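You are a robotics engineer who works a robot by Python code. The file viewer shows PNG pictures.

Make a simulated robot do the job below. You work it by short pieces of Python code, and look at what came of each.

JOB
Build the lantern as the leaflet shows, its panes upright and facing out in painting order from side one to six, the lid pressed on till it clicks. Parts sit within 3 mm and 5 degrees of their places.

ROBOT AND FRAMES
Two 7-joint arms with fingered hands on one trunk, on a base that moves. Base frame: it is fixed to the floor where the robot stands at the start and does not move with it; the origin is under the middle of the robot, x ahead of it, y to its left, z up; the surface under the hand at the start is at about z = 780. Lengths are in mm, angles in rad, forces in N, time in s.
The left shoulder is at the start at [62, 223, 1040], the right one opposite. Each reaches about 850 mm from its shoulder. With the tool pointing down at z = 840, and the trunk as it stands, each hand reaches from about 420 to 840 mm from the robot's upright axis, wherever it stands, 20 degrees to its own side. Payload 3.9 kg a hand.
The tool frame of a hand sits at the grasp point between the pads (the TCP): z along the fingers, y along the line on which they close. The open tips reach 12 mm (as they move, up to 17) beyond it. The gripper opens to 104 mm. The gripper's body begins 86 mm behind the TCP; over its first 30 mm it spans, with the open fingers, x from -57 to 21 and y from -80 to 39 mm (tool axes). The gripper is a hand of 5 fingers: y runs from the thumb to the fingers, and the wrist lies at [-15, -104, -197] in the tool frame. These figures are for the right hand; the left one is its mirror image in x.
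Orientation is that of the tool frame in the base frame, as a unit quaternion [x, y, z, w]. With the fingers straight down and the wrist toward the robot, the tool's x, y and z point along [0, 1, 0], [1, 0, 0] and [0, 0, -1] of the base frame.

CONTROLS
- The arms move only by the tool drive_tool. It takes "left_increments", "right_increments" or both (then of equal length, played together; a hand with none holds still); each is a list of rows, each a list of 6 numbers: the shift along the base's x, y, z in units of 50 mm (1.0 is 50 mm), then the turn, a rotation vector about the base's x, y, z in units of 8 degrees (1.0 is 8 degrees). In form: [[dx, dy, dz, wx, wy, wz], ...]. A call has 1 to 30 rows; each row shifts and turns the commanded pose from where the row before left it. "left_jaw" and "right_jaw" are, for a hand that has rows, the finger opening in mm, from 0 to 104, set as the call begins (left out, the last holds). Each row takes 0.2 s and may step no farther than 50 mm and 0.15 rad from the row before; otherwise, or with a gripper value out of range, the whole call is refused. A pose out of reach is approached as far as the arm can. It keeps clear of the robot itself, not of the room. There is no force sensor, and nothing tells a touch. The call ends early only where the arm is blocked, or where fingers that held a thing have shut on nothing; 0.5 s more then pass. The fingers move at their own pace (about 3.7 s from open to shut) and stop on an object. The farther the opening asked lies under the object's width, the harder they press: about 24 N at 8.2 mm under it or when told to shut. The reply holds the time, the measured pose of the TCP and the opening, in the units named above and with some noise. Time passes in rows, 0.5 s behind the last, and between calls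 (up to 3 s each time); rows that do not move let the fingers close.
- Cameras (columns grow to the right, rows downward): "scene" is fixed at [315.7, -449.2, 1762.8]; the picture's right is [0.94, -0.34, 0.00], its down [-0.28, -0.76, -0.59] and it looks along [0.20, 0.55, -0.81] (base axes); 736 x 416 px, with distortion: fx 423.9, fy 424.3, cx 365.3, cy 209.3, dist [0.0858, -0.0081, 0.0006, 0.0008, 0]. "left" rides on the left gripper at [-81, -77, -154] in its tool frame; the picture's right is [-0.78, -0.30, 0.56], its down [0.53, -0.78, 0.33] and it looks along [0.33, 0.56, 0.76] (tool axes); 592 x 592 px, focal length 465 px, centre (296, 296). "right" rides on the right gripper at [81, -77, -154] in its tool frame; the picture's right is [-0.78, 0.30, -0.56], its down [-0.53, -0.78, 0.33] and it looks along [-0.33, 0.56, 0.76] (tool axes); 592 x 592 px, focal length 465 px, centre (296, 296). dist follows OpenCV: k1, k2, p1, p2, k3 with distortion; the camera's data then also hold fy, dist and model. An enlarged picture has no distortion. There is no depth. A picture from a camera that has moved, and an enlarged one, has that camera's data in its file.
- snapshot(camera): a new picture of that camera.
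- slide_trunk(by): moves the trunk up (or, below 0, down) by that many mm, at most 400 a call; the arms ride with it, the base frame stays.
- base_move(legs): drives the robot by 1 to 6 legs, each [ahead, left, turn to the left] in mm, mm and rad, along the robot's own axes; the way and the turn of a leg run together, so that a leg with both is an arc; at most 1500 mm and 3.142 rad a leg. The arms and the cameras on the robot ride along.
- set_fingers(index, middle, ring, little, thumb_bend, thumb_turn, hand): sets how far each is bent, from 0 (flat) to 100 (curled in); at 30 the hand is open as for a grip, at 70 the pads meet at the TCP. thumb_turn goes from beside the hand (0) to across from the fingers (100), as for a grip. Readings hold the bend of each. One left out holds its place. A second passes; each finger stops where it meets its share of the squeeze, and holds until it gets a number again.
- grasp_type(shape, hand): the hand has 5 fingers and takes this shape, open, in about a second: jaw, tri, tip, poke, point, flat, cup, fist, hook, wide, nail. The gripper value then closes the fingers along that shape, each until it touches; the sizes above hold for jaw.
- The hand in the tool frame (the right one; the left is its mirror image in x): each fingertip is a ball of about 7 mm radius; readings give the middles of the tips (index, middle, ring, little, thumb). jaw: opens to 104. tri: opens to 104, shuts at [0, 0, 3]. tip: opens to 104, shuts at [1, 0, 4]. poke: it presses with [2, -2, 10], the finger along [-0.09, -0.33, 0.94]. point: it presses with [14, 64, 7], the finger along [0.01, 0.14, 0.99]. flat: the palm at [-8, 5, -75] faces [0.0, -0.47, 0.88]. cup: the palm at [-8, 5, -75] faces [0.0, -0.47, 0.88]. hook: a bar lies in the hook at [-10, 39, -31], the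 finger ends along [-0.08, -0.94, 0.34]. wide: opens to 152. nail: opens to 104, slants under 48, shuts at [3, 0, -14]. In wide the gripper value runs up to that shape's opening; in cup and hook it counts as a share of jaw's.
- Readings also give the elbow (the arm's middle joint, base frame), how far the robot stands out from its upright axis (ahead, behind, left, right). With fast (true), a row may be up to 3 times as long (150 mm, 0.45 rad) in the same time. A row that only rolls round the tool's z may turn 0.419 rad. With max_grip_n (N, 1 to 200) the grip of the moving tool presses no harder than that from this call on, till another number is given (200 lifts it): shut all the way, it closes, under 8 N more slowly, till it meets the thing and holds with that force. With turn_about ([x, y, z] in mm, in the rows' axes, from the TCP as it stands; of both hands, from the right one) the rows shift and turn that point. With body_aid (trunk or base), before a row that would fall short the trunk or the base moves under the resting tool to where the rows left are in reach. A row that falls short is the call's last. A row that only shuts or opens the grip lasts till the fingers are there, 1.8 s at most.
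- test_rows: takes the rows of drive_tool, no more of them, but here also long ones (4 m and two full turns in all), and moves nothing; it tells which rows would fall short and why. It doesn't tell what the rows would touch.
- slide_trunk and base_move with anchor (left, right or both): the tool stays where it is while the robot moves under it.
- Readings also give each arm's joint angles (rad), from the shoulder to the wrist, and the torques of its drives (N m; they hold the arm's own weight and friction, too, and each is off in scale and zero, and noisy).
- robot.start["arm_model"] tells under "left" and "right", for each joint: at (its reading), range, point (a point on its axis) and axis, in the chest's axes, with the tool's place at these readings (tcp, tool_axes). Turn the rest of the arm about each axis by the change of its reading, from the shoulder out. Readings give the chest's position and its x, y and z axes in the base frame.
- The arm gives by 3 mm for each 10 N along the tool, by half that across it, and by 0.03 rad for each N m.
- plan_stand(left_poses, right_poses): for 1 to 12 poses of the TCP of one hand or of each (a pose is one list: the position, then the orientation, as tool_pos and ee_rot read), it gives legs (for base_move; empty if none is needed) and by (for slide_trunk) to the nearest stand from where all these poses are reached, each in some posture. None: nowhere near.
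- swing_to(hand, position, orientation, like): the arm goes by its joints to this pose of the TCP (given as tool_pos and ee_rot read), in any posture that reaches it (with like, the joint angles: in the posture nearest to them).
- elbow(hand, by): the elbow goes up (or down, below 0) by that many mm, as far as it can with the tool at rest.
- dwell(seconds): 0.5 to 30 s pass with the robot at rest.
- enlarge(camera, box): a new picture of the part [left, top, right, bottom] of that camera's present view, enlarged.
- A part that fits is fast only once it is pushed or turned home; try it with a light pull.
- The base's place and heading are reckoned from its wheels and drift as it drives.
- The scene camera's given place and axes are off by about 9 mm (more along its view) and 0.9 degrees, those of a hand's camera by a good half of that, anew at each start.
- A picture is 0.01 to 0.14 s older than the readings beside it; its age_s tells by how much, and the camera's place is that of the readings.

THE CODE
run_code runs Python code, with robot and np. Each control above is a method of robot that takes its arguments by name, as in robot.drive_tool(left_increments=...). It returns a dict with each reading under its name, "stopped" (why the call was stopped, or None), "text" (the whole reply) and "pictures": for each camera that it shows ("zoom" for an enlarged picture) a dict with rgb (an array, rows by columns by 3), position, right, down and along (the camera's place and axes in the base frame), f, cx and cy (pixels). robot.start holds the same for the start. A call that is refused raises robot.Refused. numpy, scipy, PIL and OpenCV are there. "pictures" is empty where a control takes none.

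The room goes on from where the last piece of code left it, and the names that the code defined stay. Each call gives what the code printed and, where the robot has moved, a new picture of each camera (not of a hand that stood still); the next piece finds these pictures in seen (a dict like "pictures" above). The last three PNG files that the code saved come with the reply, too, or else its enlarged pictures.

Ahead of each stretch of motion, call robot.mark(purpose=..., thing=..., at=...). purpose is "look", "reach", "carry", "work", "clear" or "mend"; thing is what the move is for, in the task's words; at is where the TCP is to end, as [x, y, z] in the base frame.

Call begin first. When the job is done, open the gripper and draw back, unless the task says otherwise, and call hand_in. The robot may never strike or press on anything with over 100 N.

Request:
begin()

```text
The code runs in /workdir/runs/start0.
time: 0.0
left_tool_pos: [461.0, 217.1, 1063.9]
left_ee_rot: [0.707, 0.707, -0.001, 0.0]
left_finger_gap: 103.9
left_shape: jaw
left_bend: [30.0, 30.0, 30.0, 30.0, 30.0, 97.0]
left_fingertips: [[-5.9, 58.0, 3.0], [11.6, 58.7, 3.8], [27.9, 59.2, 0.0], [43.2, 57.1, -19.1], [0.2, -58.8, 1.6]]
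left_joint angles: [1.791, 0.813, -0.789, 2.026, 1.316, -2.012, 0.993]
left_joint torques: [12.35, -0.34, 4.35, -1.72, -0.53, 0.43, 0.09]
left_elbow: [295.1, 452.9, 1061.5]
right_tool_pos: [479.4, -143.2, 1080.1]
right_ee_rot: [0.707, 0.707, 0.0, -0.001]
right_finger_gap: 103.7
right_shape: jaw
right_bend: [30.0, 30.0, 30.0, 30.0, 30.0, 97.0]
right_fingertips: [[6.5, 58.1, 3.3], [-11.2, 58.7, 3.9], [-27.6, 58.7, 0.2], [-42.8, 57.2, -19.2], [0.2, -59.2, 1.5]]
right_joint angles: [1.936, 0.623, -0.962, 1.908, -1.841, 1.983, -2.03]
right_joint torques: [13.73, -0.45, 6.14, -0.93, -0.5, -0.21, -0.06]
right_elbow: [330.2, -403.3, 1101.3]
trunk travel left (down, up): [-166.0, 226.0]
robot x, y, heading: [0.6, -2.8, 0.001]
stands out: [556.0, 427.0, 530.0, 477.0]
chest position: [23.9, 0.1, 1047.2]
chest axes: [[0.9832, -0.0001, -0.1827], [0.0, 1.0, -0.0003], [0.1827, 0.0003, 0.9832]]
at 0 s; pictures: scene, right, left
```

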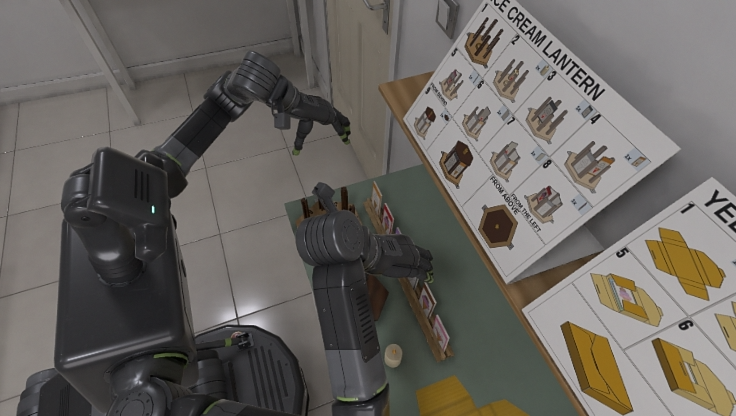

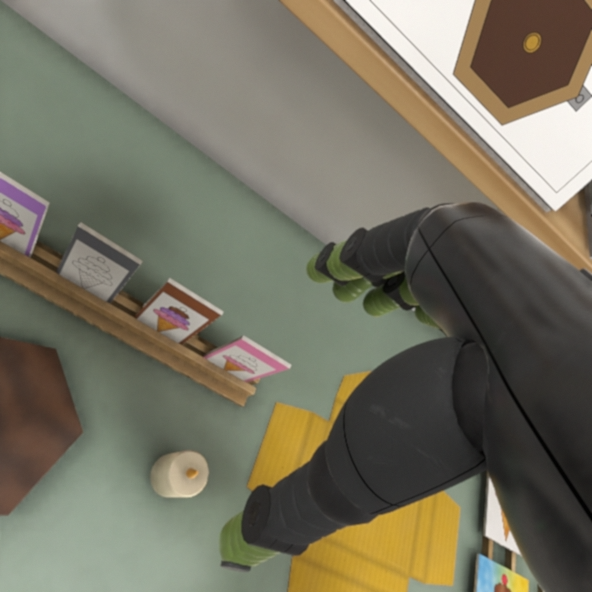

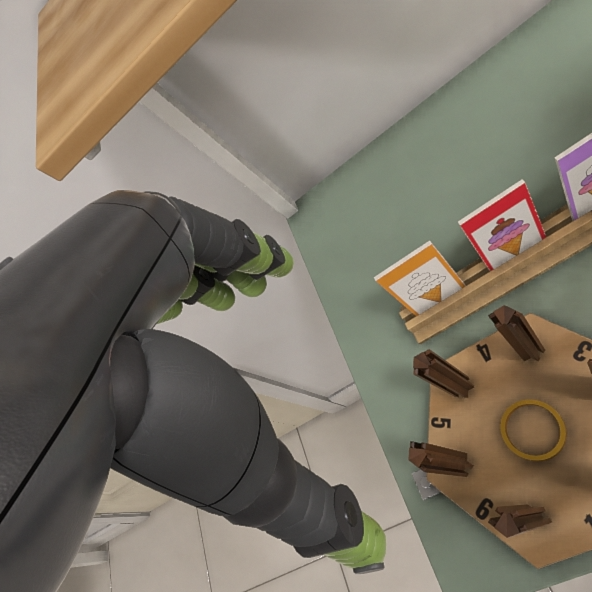

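```python
from PIL import Image
import os
def save(p,name):
    Image.fromarray(p['rgb']).save(name)
r=robot.enlarge(camera='scene',box=[400,0,690,290]); save(r['pictures']['zoom'],'z1.png')
print(r['text'])
print(robot.start.keys())
print(robot.start['arm_model'])
for k,p in robot.start['pictures'].items(): print(k,{a:b for a,b in p.items() if a!='rgb'})
```

```text
1.46 times; it has an f, cx and cy of its own
dict_keys(['stopped', 'text', 'time', 'left_tool_pos', 'left_ee_rot', 'left_finger_gap', 'left_shape', 'left_bend', 'left_fingertips', 'left_joint angles', 'left_joint torques', 'left_elbow', 'right_tool_pos', 'right_ee_rot', 'right_finger_gap', 'right_shape', 'right_bend', 'right_fingertips', 'right_joint angles', 'right_joint torques', 'right_elbow', 'trunk travel left (down, up)', 'robot x, y, heading', 'stands out', 'chest position', 'chest axes', 'pictures', 'arm_model'])
{'left': {'at': [1.79053, 0.81385, -0.78906, 2.02615, 1.31563, -2.01184, 0.99274], 'range': [[-1.15192, 2.96706], [-0.40143, 2.56563], [-2.56563, 2.56563], [0.03491, 2.51327], [-2.86234, 2.86234], [-2.00713, 2.00713], [-3.00197, 3.00197]], 'point': [[37.7, 153.2, 0.4], [37.7, 222.7, 0.4], [103.6, 294.1, 15.3], [264.2, 451.1, 66.0], [281.0, 386.5, 138.9], [284.7, 230.7, 273.1], [325.3, 230.7, 236.0]], 'axis': [[0.0001, -1.0, -0.0003], [-0.2201, -0.0003, 0.9755], [-0.6699, -0.7269, -0.1514], [0.6557, -0.4836, -0.5798], [-0.0182, 0.7576, -0.6524], [-0.5648, -0.5462, -0.6186], [-0.7383, -0.0003, 0.6745]], 'slides': [False, False, False, False, False, False, False], 'tcp': [423.6, 215.8, 98.4], 'tool_axes': [[-0.0001, 1.0, 0.0003], [0.983, 0.0001, 0.1837], [0.1837, 0.0004, -0.983]]}, 'right': {'at': [1.93487, 0.62326, -0.96237, 1.90799, -1.8415, 1.98252, -2.02912], 'range': [[-1.15192, 2.96706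], [-0.40143, 2.56563], [-2.56563, 2.56563], [0.03491, 2.51327], [-2.86234, 2.86234], [-2.00713, 2.00713], [-3.00197, 3.00197]], 'point': [[37.8, -153.9, 0.3], [37.8, -223.4, 0.3], [112.3, -280.8, 28.8], [291.0, -401.3, 109.5], [304.8, -328.4, 174.8], [300.3, -159.5, 291.9], [340.9, -159.5, 254.8]], 'axis': [[0.0001, -1.0, -0.0003], [0.358, 0.0003, -0.9337], [0.7582, -0.5837, 0.2904], [-0.6052, -0.4644, 0.6466], [-0.022, 0.8217, 0.5695], [-0.605, 0.4426, -0.6619], [0.7382, 0.0003, -0.6746]], 'slides': [False, False, False, False, False, False, False], 'tcp': [439.2, -144.4, 117.2], 'tool_axes': [[0.0, 1.0, 0.0004], [0.983, 0.0, 0.1836], [0.1836, 0.0004, -0.983]]}}
scene {'position': array([ 315.7, -449.2, 1762.8]), 'right': array([ 0.94  , -0.3412,  0.    ]), 'down': array([-0.2762, -0.7609, -0.5871]), 'along': array([ 0.2003,  0.5519, -0.8095]), 'f': 423.9, 'cx': 365.3, 'cy': 209.3, 'fy': 424.3, 'dist': array([ 0.0858, -0.0081,  0.0006,  0.0008,  0.    ]), 'model': 'radial', 'age_s': 0.033}
right {'position': array([ 401. ,  -62.4, 1233.9]), 'right': array([ 0.2953, -0.7755,  0.558 ]), 'down': array([-0.7765, -0.535 , -0.3327]), 'along': array([ 0.5566, -0.3351, -0.7603]), 'f': 465.4, 'cx': 296.0, 'cy': 296.0, 'age_s': 0.025}
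left {'position': array([ 387. ,  135.3, 1218.6]), 'right': array([-0.2973, -0.7753, -0.5573]), 'down': array([-0.7764,  0.5359, -0.3315]), 'along': array([ 0.5557,  0.3342, -0.7613]), 'f': 465.4, 'cx': 296.0, 'cy': 296.0, 'age_s': 0.026}
at 0 s; pictures: z1.png
```

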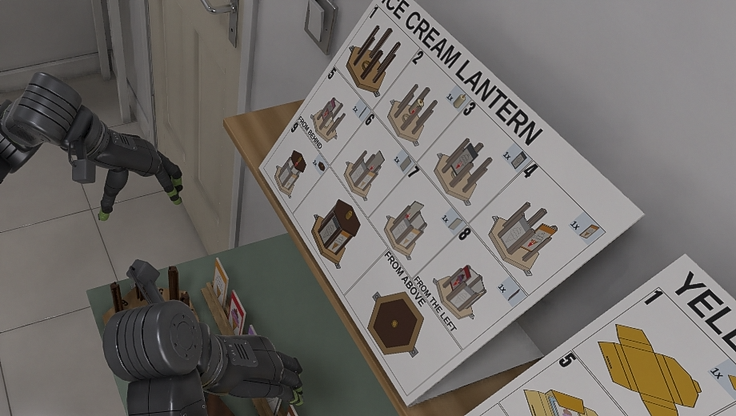

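```python
import cv2
def zoom(cam,box,name=None):
    r=robot.enlarge(camera=cam,box=[int(b) for b in box]); p=r['pictures']['zoom']
    if name: save(p,name)
    return p
def proj(p,X):
    X=np.atleast_2d(np.array(X,float)); d=X-p['position']
    x=d@p['right']/(d@p['along']); y=d@p['down']/(d@p['along'])
    if p.get('dist') is not None:
        k1,k2,p1,p2,k3=p['dist']; r2=x*x+y*y; s=1+k1*r2+k2*r2**2+k3*r2**3
        x,y=x*s+2*p1*x*y+p2*(r2+2*x*x), y*s+p1*(r2+2*y*y)+2*p2*x*y
    return np.stack([p['cx']+p['f']*x,p['cy']+p.get('fy',p['f'])*y],-1)
def ray(p,u,v):
    if p.get('dist') is not None:
        K=np.array([[p['f'],0,p['cx']],[0,p.get('fy',p['f']),p['cy']],[0,0,1]])
        x,y=cv2.undistortPoints(np.array([[[u,v]]],float),K,np.array(p['dist']))[0,0]
    else:
        x=(u-p['cx'])/p['f']; y=(v-p['cy'])/p.get('fy',p['f'])
    d=p['along']+x*p['right']+y*p['down']; return d/np.linalg.norm(d)
def onz(p,u,v,z):
    d=ray(p,u,v); return p['position']+d*(z-p['position'][2])/d[2]
def tri(obs):
    A=np.zeros((3,3));b=np.zeros(3)
    for p,u,v in obs:
        d=ray(p,u,v); M=np.eye(3)-np.outer(d,d); A+=M;b+=M@p['position']
    X=np.linalg.solve(A,b)
    return X,[float(np.linalg.norm(np.cross(X-p['position'],ray(p,u,v)))) for p,u,v in obs]
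a=zoom('scene',[440,10,570,120],'a.png');b=zoom('scene',[510,80,660,200],'b.png');c=zoom('scene',[400,60,540,200],'c.png')
print(a['rgb'].shape,{k:v for k,v in a.items() if k!='rgb'})
```

```text
(416, 736, 3) {'position': array([ 315.7, -449.2, 1762.8]), 'right': array([ 0.94  , -0.3412,  0.    ]), 'down': array([-0.2762, -0.7609, -0.5871]), 'along': array([ 0.2003,  0.5519, -0.8095]), 'f': 1633.4, 'cx': -158.4, 'cy': 752.5, 'age_s': 0.033}
at 0 s; pictures: a.png, b.png, c.png
```

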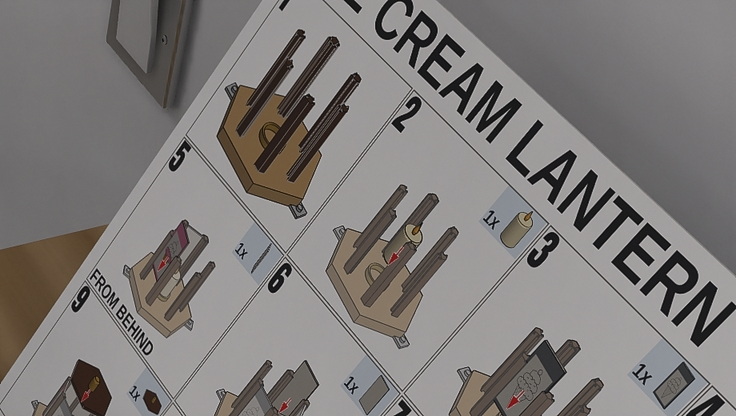

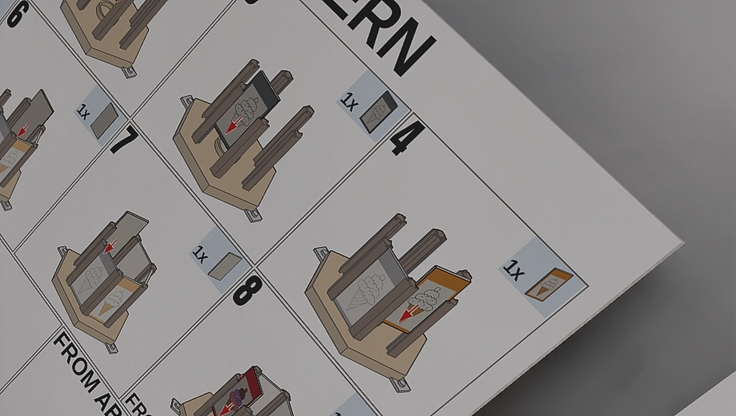

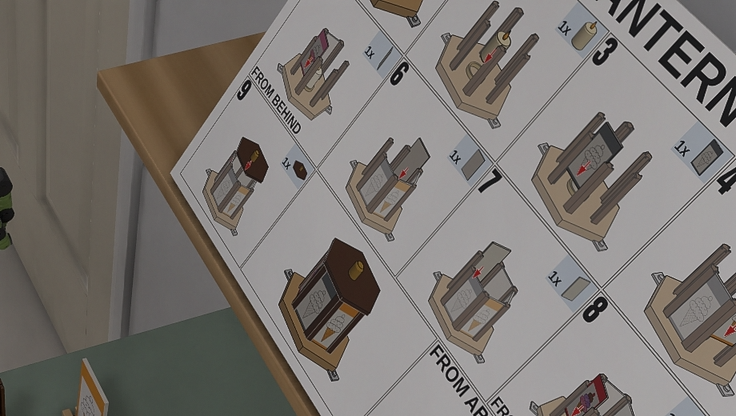

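```python
S=robot.start['pictures']['scene']
def mosaic(cam,boxes,fn,W,H):
    # fn: output px -> world direction (from cam pos)
    uu,vv=np.meshgrid(np.arange(W),np.arange(H))
    D=fn(uu,vv); out=np.zeros((H,W,3),np.uint8)
    for bx in boxes:
        p=zoom(cam,bx) if not isinstance(bx,dict) else bx
        z=D@p['along']; mx=(p['cx']+p['f']*(D@p['right'])/z).astype(np.float32); my=(p['cy']+p['f']*(D@p['down'])/z).astype(np.float32)
        h,w=p['rgb'].shape[:2]
        m=(mx>1)&(mx<w-2)&(my>1)&(my<h-2)&(z>0)
        im=cv2.remap(p['rgb'],mx,my,cv2.INTER_CUBIC); out[m]=im[m]
    return out
# corners: bottom-left(404,120), bottom-right (505,283), top-right (681,149), top-left ~ (497,-15)
cs=[ray(S,*q) for q in [(497,-17),(681,149),(505,283),(404,120)]]
n=lambda d:np.array([d@S['right']/(d@S['along']),d@S['down']/(d@S['along'])])
W,H=1600,1400
Hm=cv2.getPerspectiveTransform(np.float32([[0,0],[W,0],[W,H],[0,H]]),np.float32([n(d) for d in cs]))
def fn(u,v):
    q=np.stack([u,v,np.ones_like(u)],-1)@Hm.T; q=q/q[...,2:]
    return q[...,0:1]*S['right']+q[...,1:2]*S['down']+S['along']
boxes=[[x,y,x+122,y+69] for x in (400,490,570) for y in (0,55,110,165,220)]
M=mosaic('scene',boxes,fn,W,H)
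M2=np.clip(M.astype(float)*1.5,0,255).astype(np.uint8)
Image.fromarray(M2).save('leaf.png')
Image.fromarray(M2[100:1000,:800]).resize((1200,1350),Image.LANCZOS).save('leafL.png')
Image.fromarray(M2[100:1000,800:]).resize((1200,1350),Image.LANCZOS).save('leafR.png')
```

```text
at 0 s; pictures: leaf.png, leafL.png, leafR.png
```

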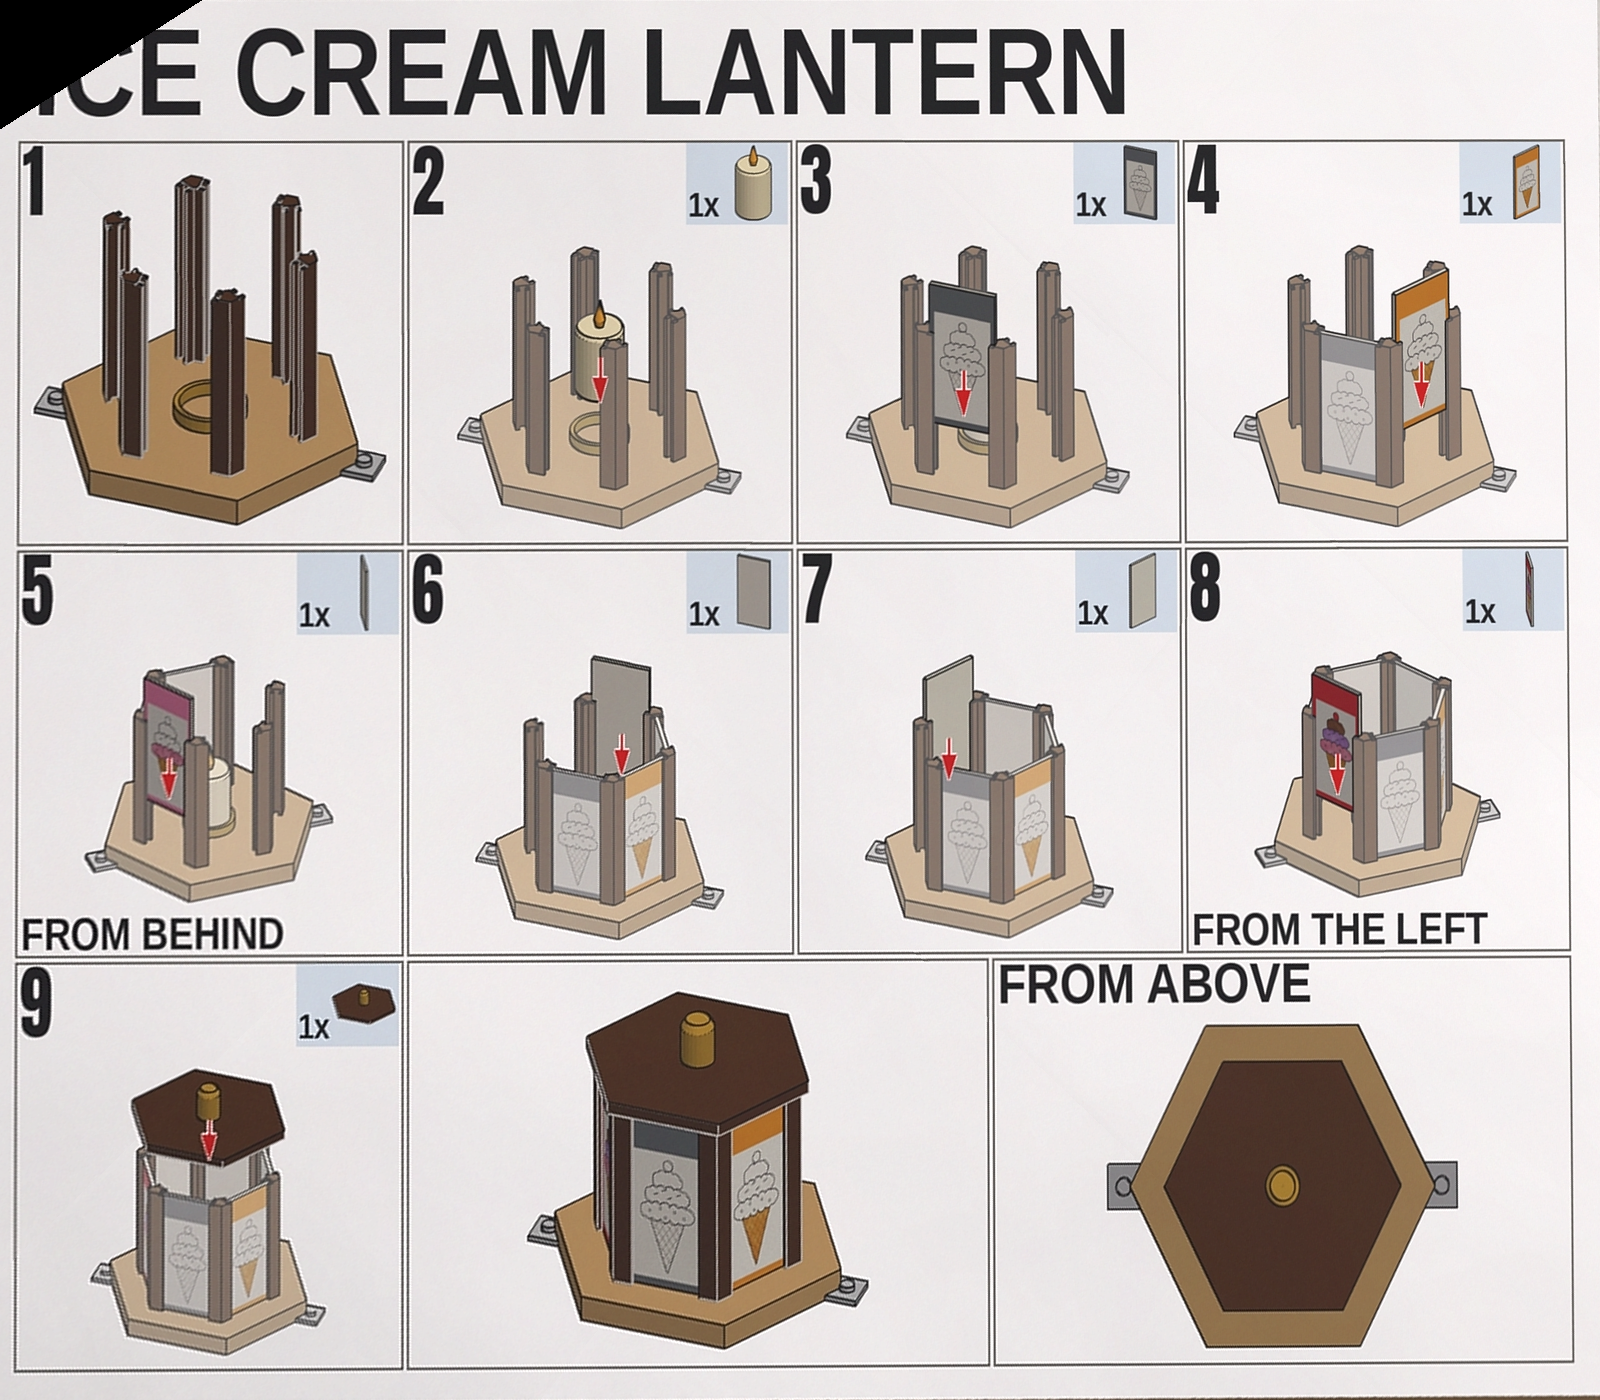

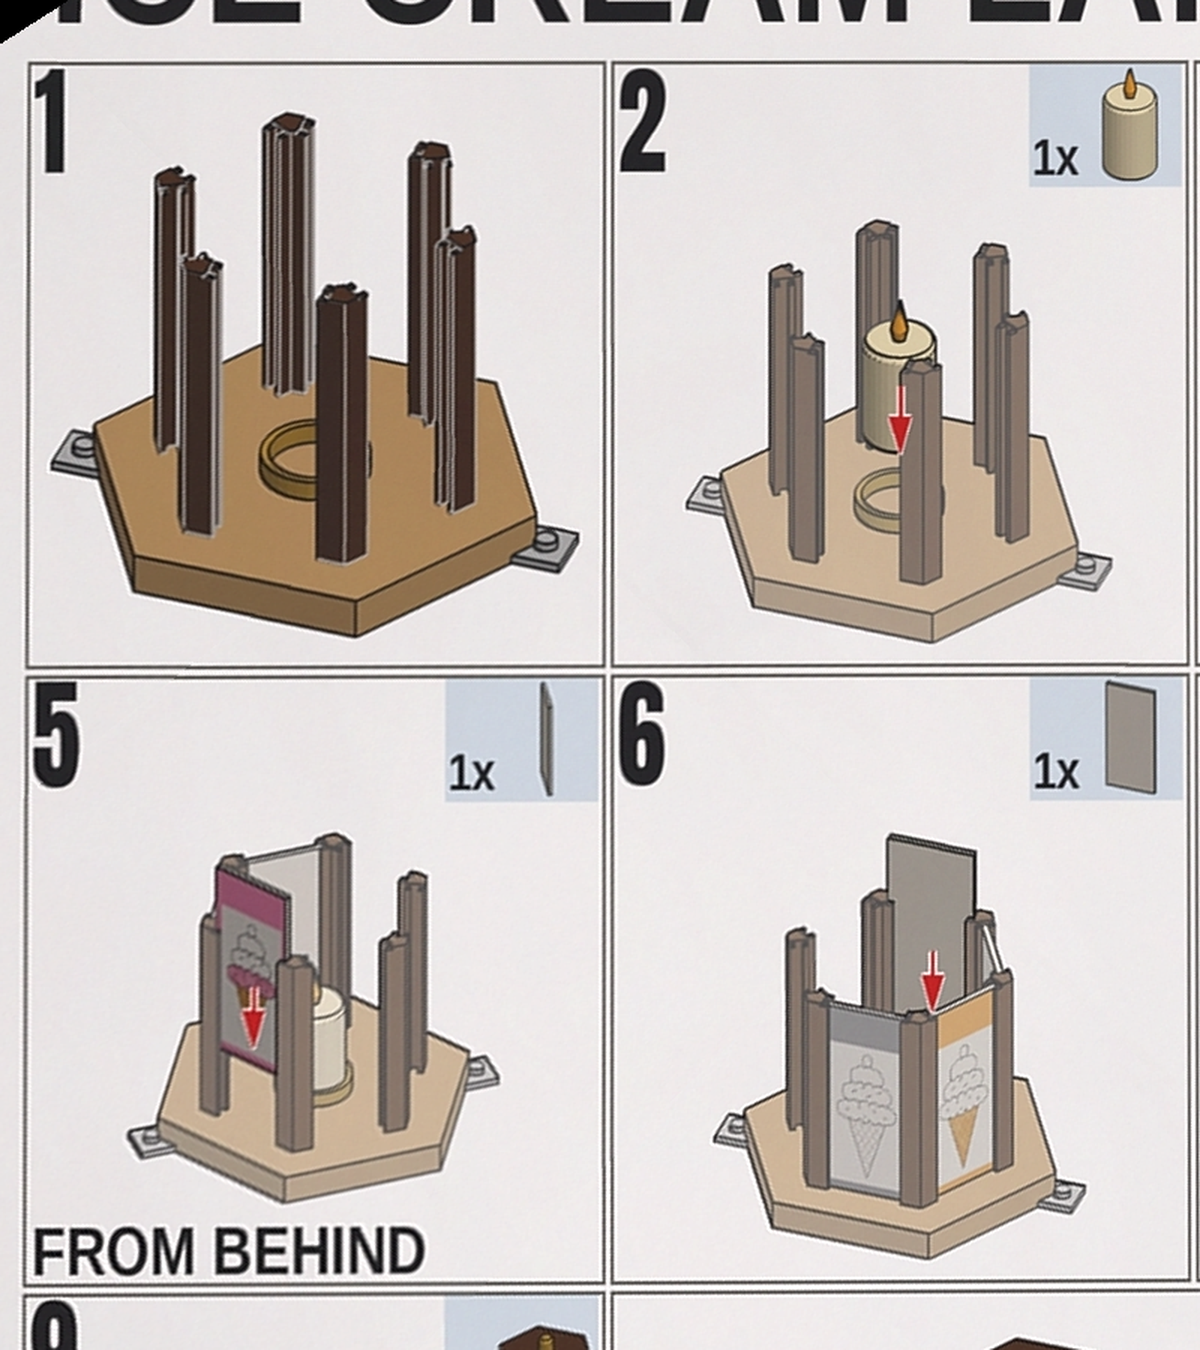

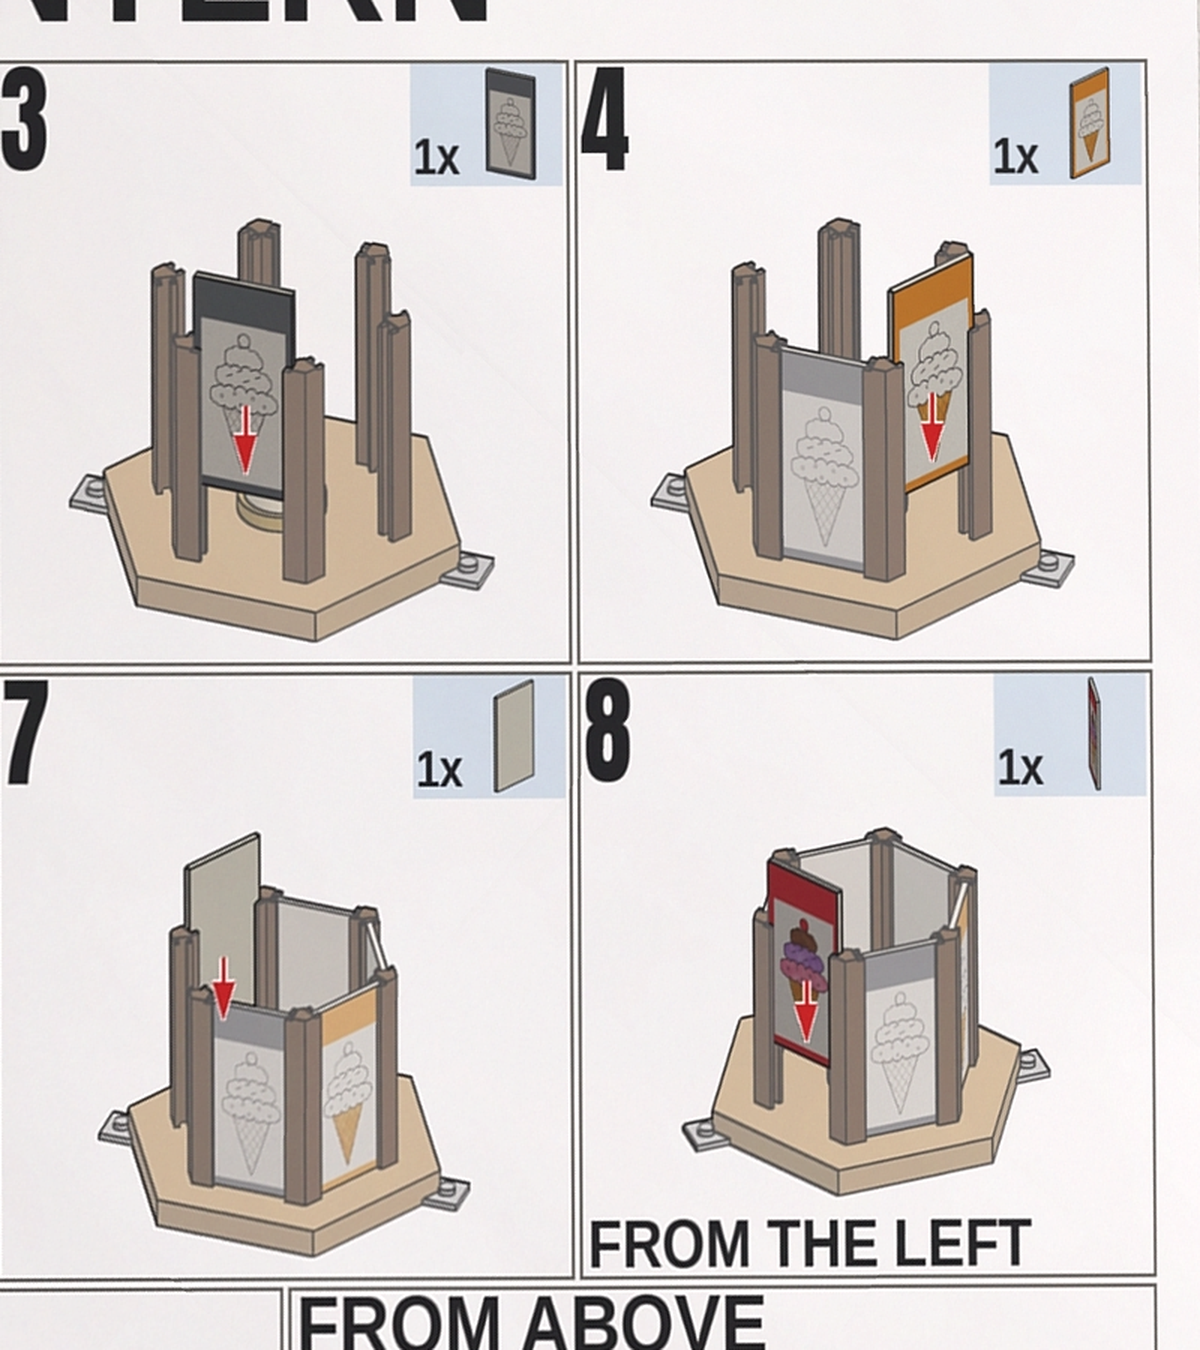

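```python
s1=zoom('scene',[270,160,450,262],'a.png');s2=zoom('scene',[330,260,510,380],'b.png')
l1=zoom('left',[372,300,592,592],'c.png')
```

```text
at 0 s; pictures: a.png, b.png, c.png
```

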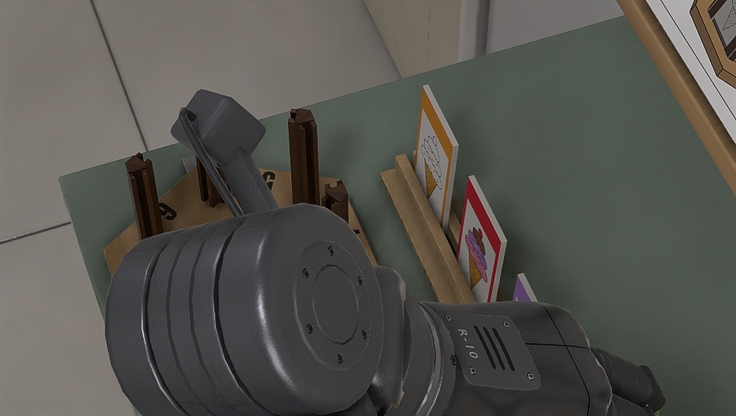

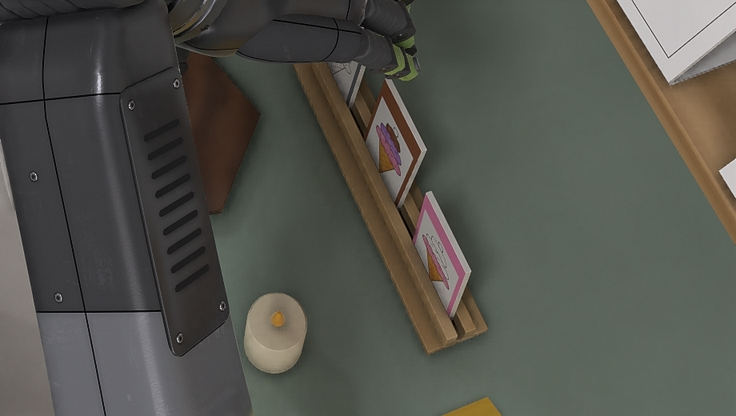

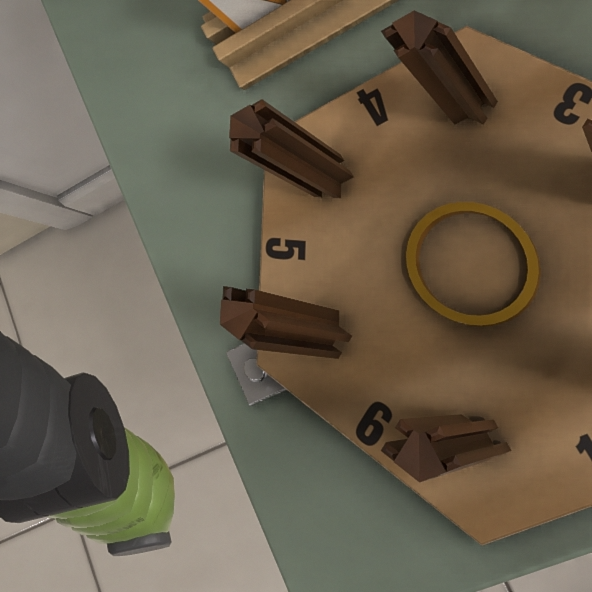

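```python
l2=zoom('left',[362,120,592,350],'a.png');r1=zoom('right',[0,150,170,320],'b.png');r2=zoom('right',[130,250,300,420],'c.png')
```

```text
at 0 s; pictures: a.png, b.png, c.png
```

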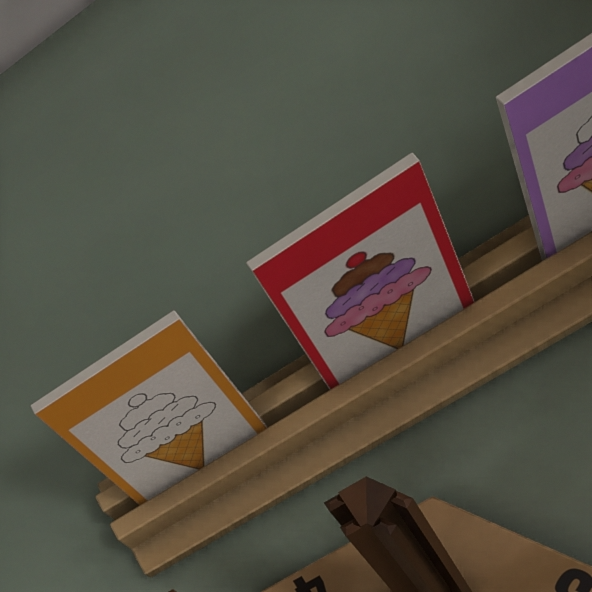

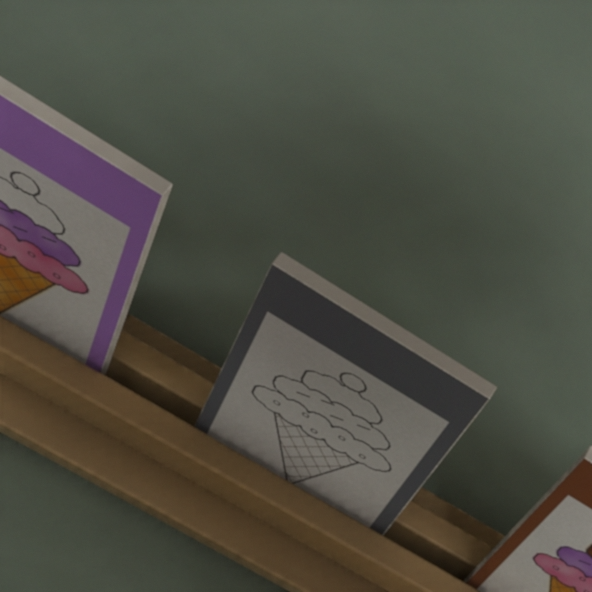

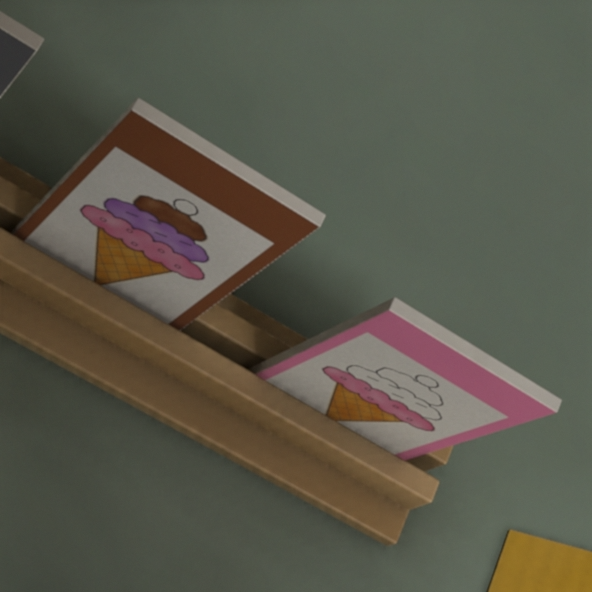

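```python
np.set_printoptions(precision=1,suppress=True,linewidth=160)
L0=robot.start['pictures']['left'];R0=robot.start['pictures']['right']
print('orange TL',tri([(s1,425,86),(l2,33,407)]))
print('orange TR',tri([(s1,457,145),(l2,176,314)]))
print('red TL',tri([(s1,471,176),(l2,249,265)]))
print('red TR',tri([(s1,505,241),(l2,416,157)]))
print('purple TL',tri([(s1,521,274),(l2,500,100)]))
print('brown TL',tri([(s2,388,80),(r2,136,104)]))
print('brown TR',tri([(s2,424,149),(r2,322,221)]))
print('pink TL',tri([(s2,429,192),(r2,393,302)]))
print('pink TR',tri([(s2,468,271),(r2,558,407)]))
print('post45',tri([(s1,301,112),(l1,237,118)]))
print('post34',tri([(s1,334,188),(l1,415,15)]))
print('post61',tri([(s1,138,158),(l1,415,458)]))
print('base corner 61',tri([(s1,104,250),(l1,483,544)]))
print('flame',tri([(s2,279,314),(R0,195,473)]))
r3=zoom('right',[0,320,230,550],'a.png')
l3=zoom('left',[400,330,500,430],'b.png')
l4=zoom('left',[470,280,570,380],'c.png')
```

```text
orange TL (array([574.7, 199.3, 923.3]), [0.19545951343562004, 0.19545951343537846])
orange TR (array([577.7, 151.9, 918.5]), [0.5386034547867727, 0.5386034547867422])
red TL (array([578.2, 128.2, 917. ]), [0.13410248626477092, 0.134102486264696])
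red TR (array([580.2,  78.5, 913.5]), [0.22412269727809084, 0.22412269727788844])
purple TL (array([580.9,  54.4, 912.3]), [0.20160621043572075, 0.2016062104357329])
brown TL (array([582.2, -99.9, 910.4]), [0.5158562623167684, 0.5158562623167036])
brown TR (array([ 582.9, -149.6,  910.2]), [1.0700722448531113, 1.0700722448530005])
pink TL (array([ 575.3, -174.4,  907.9]), [0.3821017655396821, 0.3821017655396563])
pink TR (array([ 575.9, -225.4,  906.2]), [0.6797695371677546, 0.6797695371674797])
post45 (array([493.8, 194.1, 940.7]), [2.658188704565853, 2.658188704565944])
post34 (array([495. , 134.5, 938.1]), [2.8955235745339207, 2.895523574533741])
post61 (array([392.8, 196.3, 935.1]), [3.5456828333597152, 3.5456828333595825])
base corner 61 (array([364.2, 213. , 828.2]), [6.131359982798403, 6.131359982798391])
flame (array([ 472.4, -198.6,  863. ]), [1.1529650476650477, 1.1529650476649214])
at 0 s; pictures: a.png, b.png, c.png
```

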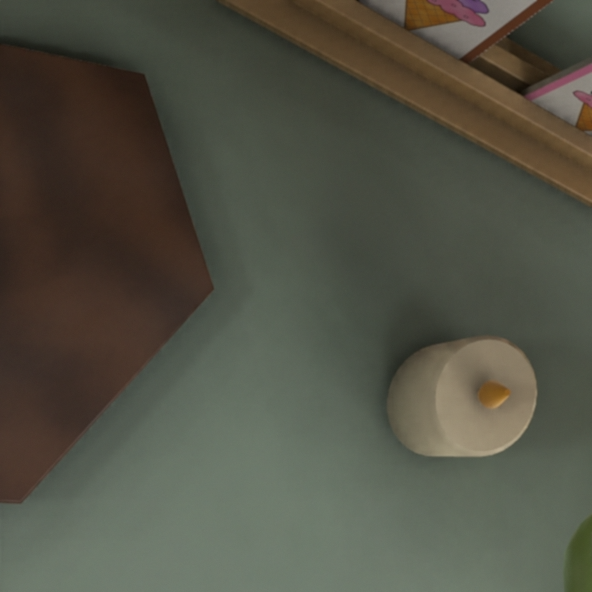

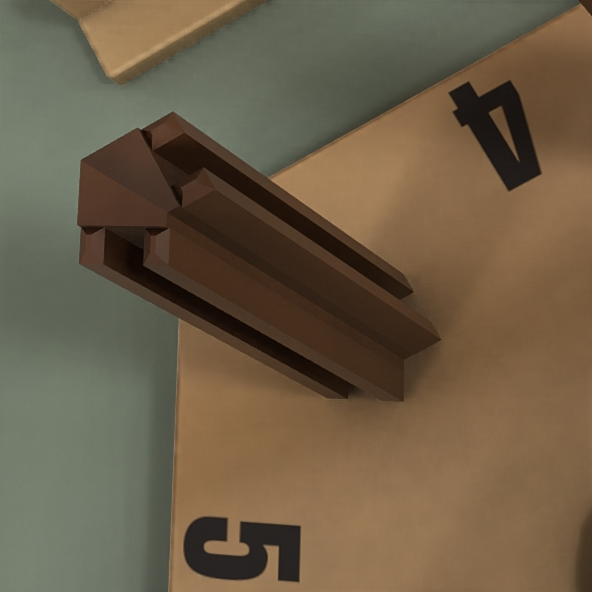

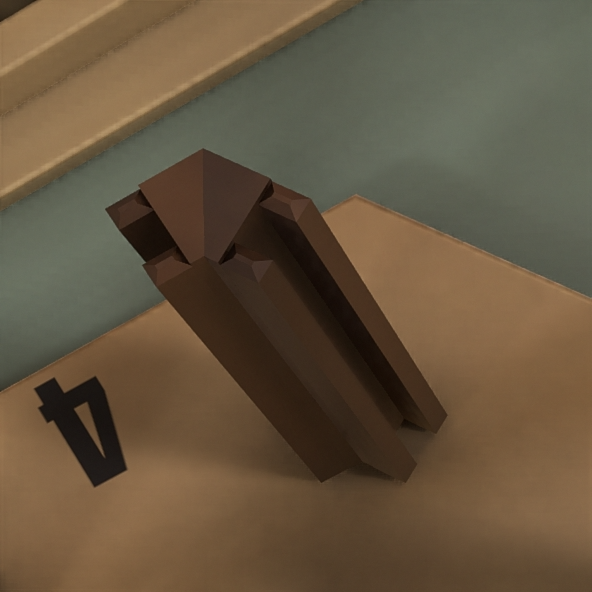

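```python
np.set_printoptions(precision=4,suppress=True,linewidth=160)
for i in range(4):
    r=robot.snapshot(camera='left'); p=r['pictures']['left']; print(r.keys(),r['text'][:200]); print(p['position'],p['along'],p['right'])
for p in (l1,l2,l3,l4,r1,r2): print(p['position'],p['along'],p['f'],p['cx'],p['cy'])
print(robot.test_rows(left_increments=[[0,0,-1,0,0,0]])['text'])
import time; print(os.cpu_count())
print([m for m in dir(robot) if not m.startswith('_')])
```

```text
dict_keys(['stopped', 'text', 'taken', 'pictures']) taken
[ 387.   135.3 1218.6] [ 0.5557  0.3342 -0.7613] [-0.2973 -0.7753 -0.5573]
dict_keys(['stopped', 'text', 'taken', 'pictures']) taken
[ 387.   135.3 1218.6] [ 0.5557  0.3342 -0.7613] [-0.2973 -0.7753 -0.5573]
dict_keys(['stopped', 'text', 'taken', 'pictures']) taken
[ 387.   135.3 1218.6] [ 0.5557  0.3342 -0.7613] [-0.2973 -0.7753 -0.5573]
dict_keys(['stopped', 'text', 'taken', 'pictures']) taken
[ 387.   135.3 1218.6] [ 0.5557  0.3342 -0.7613] [-0.2973 -0.7753 -0.5573]
[ 387.   135.3 1218.6] [ 0.5557  0.3342 -0.7613] 943.5 -8.1 -8.1
[ 387.   135.3 1218.6] [ 0.5557  0.3342 -0.7613] 1197.8 -169.9 453.0
[ 387.   135.3 1218.6] [ 0.5557  0.3342 -0.7613] 2755.0 -615.7 -201.3
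[ 387.   135.3 1218.6] [ 0.5557  0.3342 -0.7613] 2755.0 -1030.1 94.7
[ 401.   -62.4 1233.9] [ 0.5566 -0.3351 -0.7603] 1620.6 1030.8 508.4
[ 401.   -62.4 1233.9] [ 0.5566 -0.3351 -0.7603] 1620.6 578.1 160.2
every row is in reach
left fingertips at the last pose, as now bent (base frame): [[518.0, 210.0, 1012.0], [519.0, 227.0, 1011.0], [520.0, 244.0, 1015.0], [517.0, 259.0, 1034.0], [401.0, 216.0, 1013.0]]
2
['Refused', 'start']
at 0 s; pictures: scene
```

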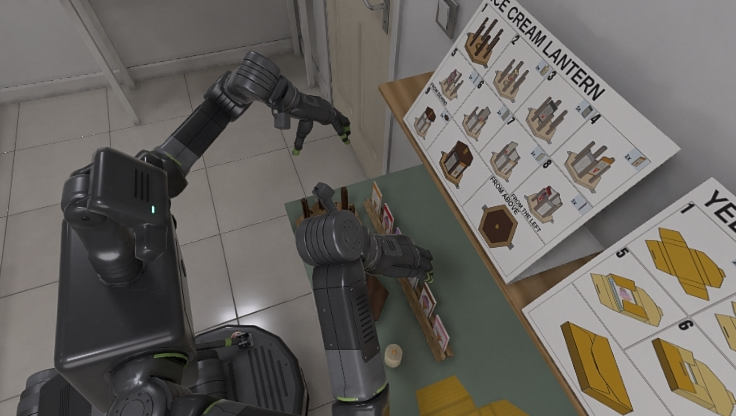

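```python
from scipy.spatial.transform import Rotation as Rot
from scipy.optimize import least_squares
np.set_printoptions(precision=2,suppress=True,linewidth=160)
AM=robot.start['arm_model']
def rodr(a,t):
    K=np.array([[0,-a[2],a[1]],[a[2],0,-a[0]],[-a[1],a[0],0]]); return np.eye(3)+np.sin(t)*K+(1-np.cos(t))*K@K
def fk(hand,q,full=False):
    m=AM[hand]; R=np.eye(3); t=np.zeros(3); pts=[];axs=[]
    for i in range(7):
        a=np.array(m['axis'][i]);a=a/np.linalg.norm(a); p=np.array(m['point'][i])
        pts.append(R@p+t);axs.append(R@a)
        Ri=rodr(a,q[i]-m['at'][i]); t=R@(p-Ri@p)+t; R=R@Ri
    P=R@np.array(m['tcp'])+t; Rt=R@np.array(m['tool_axes']).T
    return (P,Rt,np.array(pts),np.array(axs)) if full else (P,Rt)
Rdown=np.array([[0,1,0],[1,0,0],[0,0,-1.]])
def Rz(d): return Rot.from_euler('z',d,degrees=True).as_matrix()
def Rx(d): return Rot.from_euler('x',d,degrees=True).as_matrix()
def Ry(d): return Rot.from_euler('y',d,degrees=True).as_matrix()
def ori(yaw,pitch=0,roll=0): return Rz(yaw)@Rdown@Ry(roll)@Rx(pitch)
def quat(R): return Rot.from_matrix(R).as_quat().tolist()
# shelf
print('shelf corner',tri([(S,378,86),(L0,38,165)]))
print('leaflet BR',tri([(S,505,283),(R0,556,211)]))
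print('table corner',onz(S,285,203,780),onz(L0,296,201,780),onz(L0,440,592,780),onz(L0,540,592,780),onz(R0,0,0,780),onz(R0,320,240,780))
C0=np.array([440,165,0.])
for hand in ('left','right'):
  for k,yaw in enumerate([0,60,120,180,-120,-60]):
    for extra in (0,180):
        P=C0+Rz(yaw)@np.array([-52,0,0])
        poses=[list(P+[0,0,z])+quat(ori(yaw+extra)) for z in (890,1010)]
        r=robot.plan_stand(**{hand+'_poses':poses}); print(hand,k+1,yaw+extra,r['text'][:150].replace('\n',' '))
```

```text
shelf corner (array([ 617.04,  289.87, 1134.34]), [5.605266643970261, 5.60526664397019])
leaflet BR (array([ 630.02, -236.95, 1133.6 ]), [3.150741726000778, 3.1507417260007258])
table corner [348.58 321.1  780.  ] [838.59 277.45 780.  ] [375.47 302.05 780.  ] [354.4  228.47 780.  ] [834.33 187.96 780.  ] [ 837.68 -266.36  780.  ]
left 1 0 legs: [] by: -100.0
left 1 180 legs: [] by: 0.0
left 2 60 legs: [] by: 0.0
left 2 240 legs: [] by: 0.0
left 3 120 legs: [] by: 0.0
left 3 300 legs: [] by: 0.0
left 4 180 legs: [[75.0, 0.0, 0.0]] by: 0.0
left 4 360 legs: [] by: 0.0
left 5 -120 legs: [] by: 0.0
left 5 60 legs: [] by: 0.0
left 6 -60 legs: [] by: 0.0
left 6 120 legs: [] by: 0.0
right 1 0 legs: [] by: 0.0
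right 1 180 legs: [[75.0, 75.0, 0.0]] by: 0.0
right 2 60 legs: [] by: 0.0
right 2 240 legs: [[75.0, 75.0, 0.0]] by: 0.0
right 3 120 legs: [[75.0, 0.0, 0.0]] by: 0.0
right 3 300 legs: [[75.0, 75.0, 0.0]] by: 0.0
right 4 180 legs: [[75.0, 150.0, 0.0], [0.0, 0.0, 0.262]] by: 0.0
right 4 360 legs: [[75.0, 0.0, 0.0]] by: 0.0
right 5 -120 legs: [[75.0, 225.0, 0.0]] by: 0.0
right 5 60 legs: [[0.0, 75.0, 0.0]] by: 0.0
right 6 -60 legs: [[0.0, 150.0, 0.0]] by: 0.0
right 6 120 legs: [[75.0, 75.0, 0.0]] by: 0.0
at 0 s; pictures: scene
```

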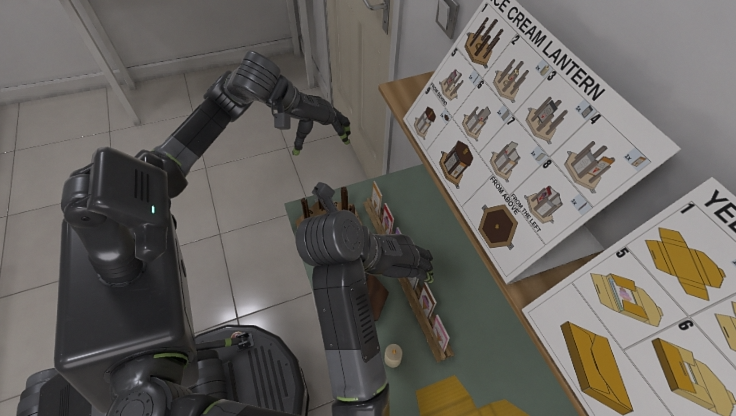

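```python
h1=zoom('scene',[255,88,377,157],'a.png')
h2=zoom('left',[150,190,310,350],'b.png')
h3=zoom('left',[280,470,400,590],'c.png')
im=Image.open('a.png');Image.fromarray(np.clip(np.array(im.resize((1472,832),Image.LANCZOS))*1.8,0,255).astype(np.uint8)).save('a.png')
```

```text
at 0 s; pictures: b.png, c.png, a.png
```

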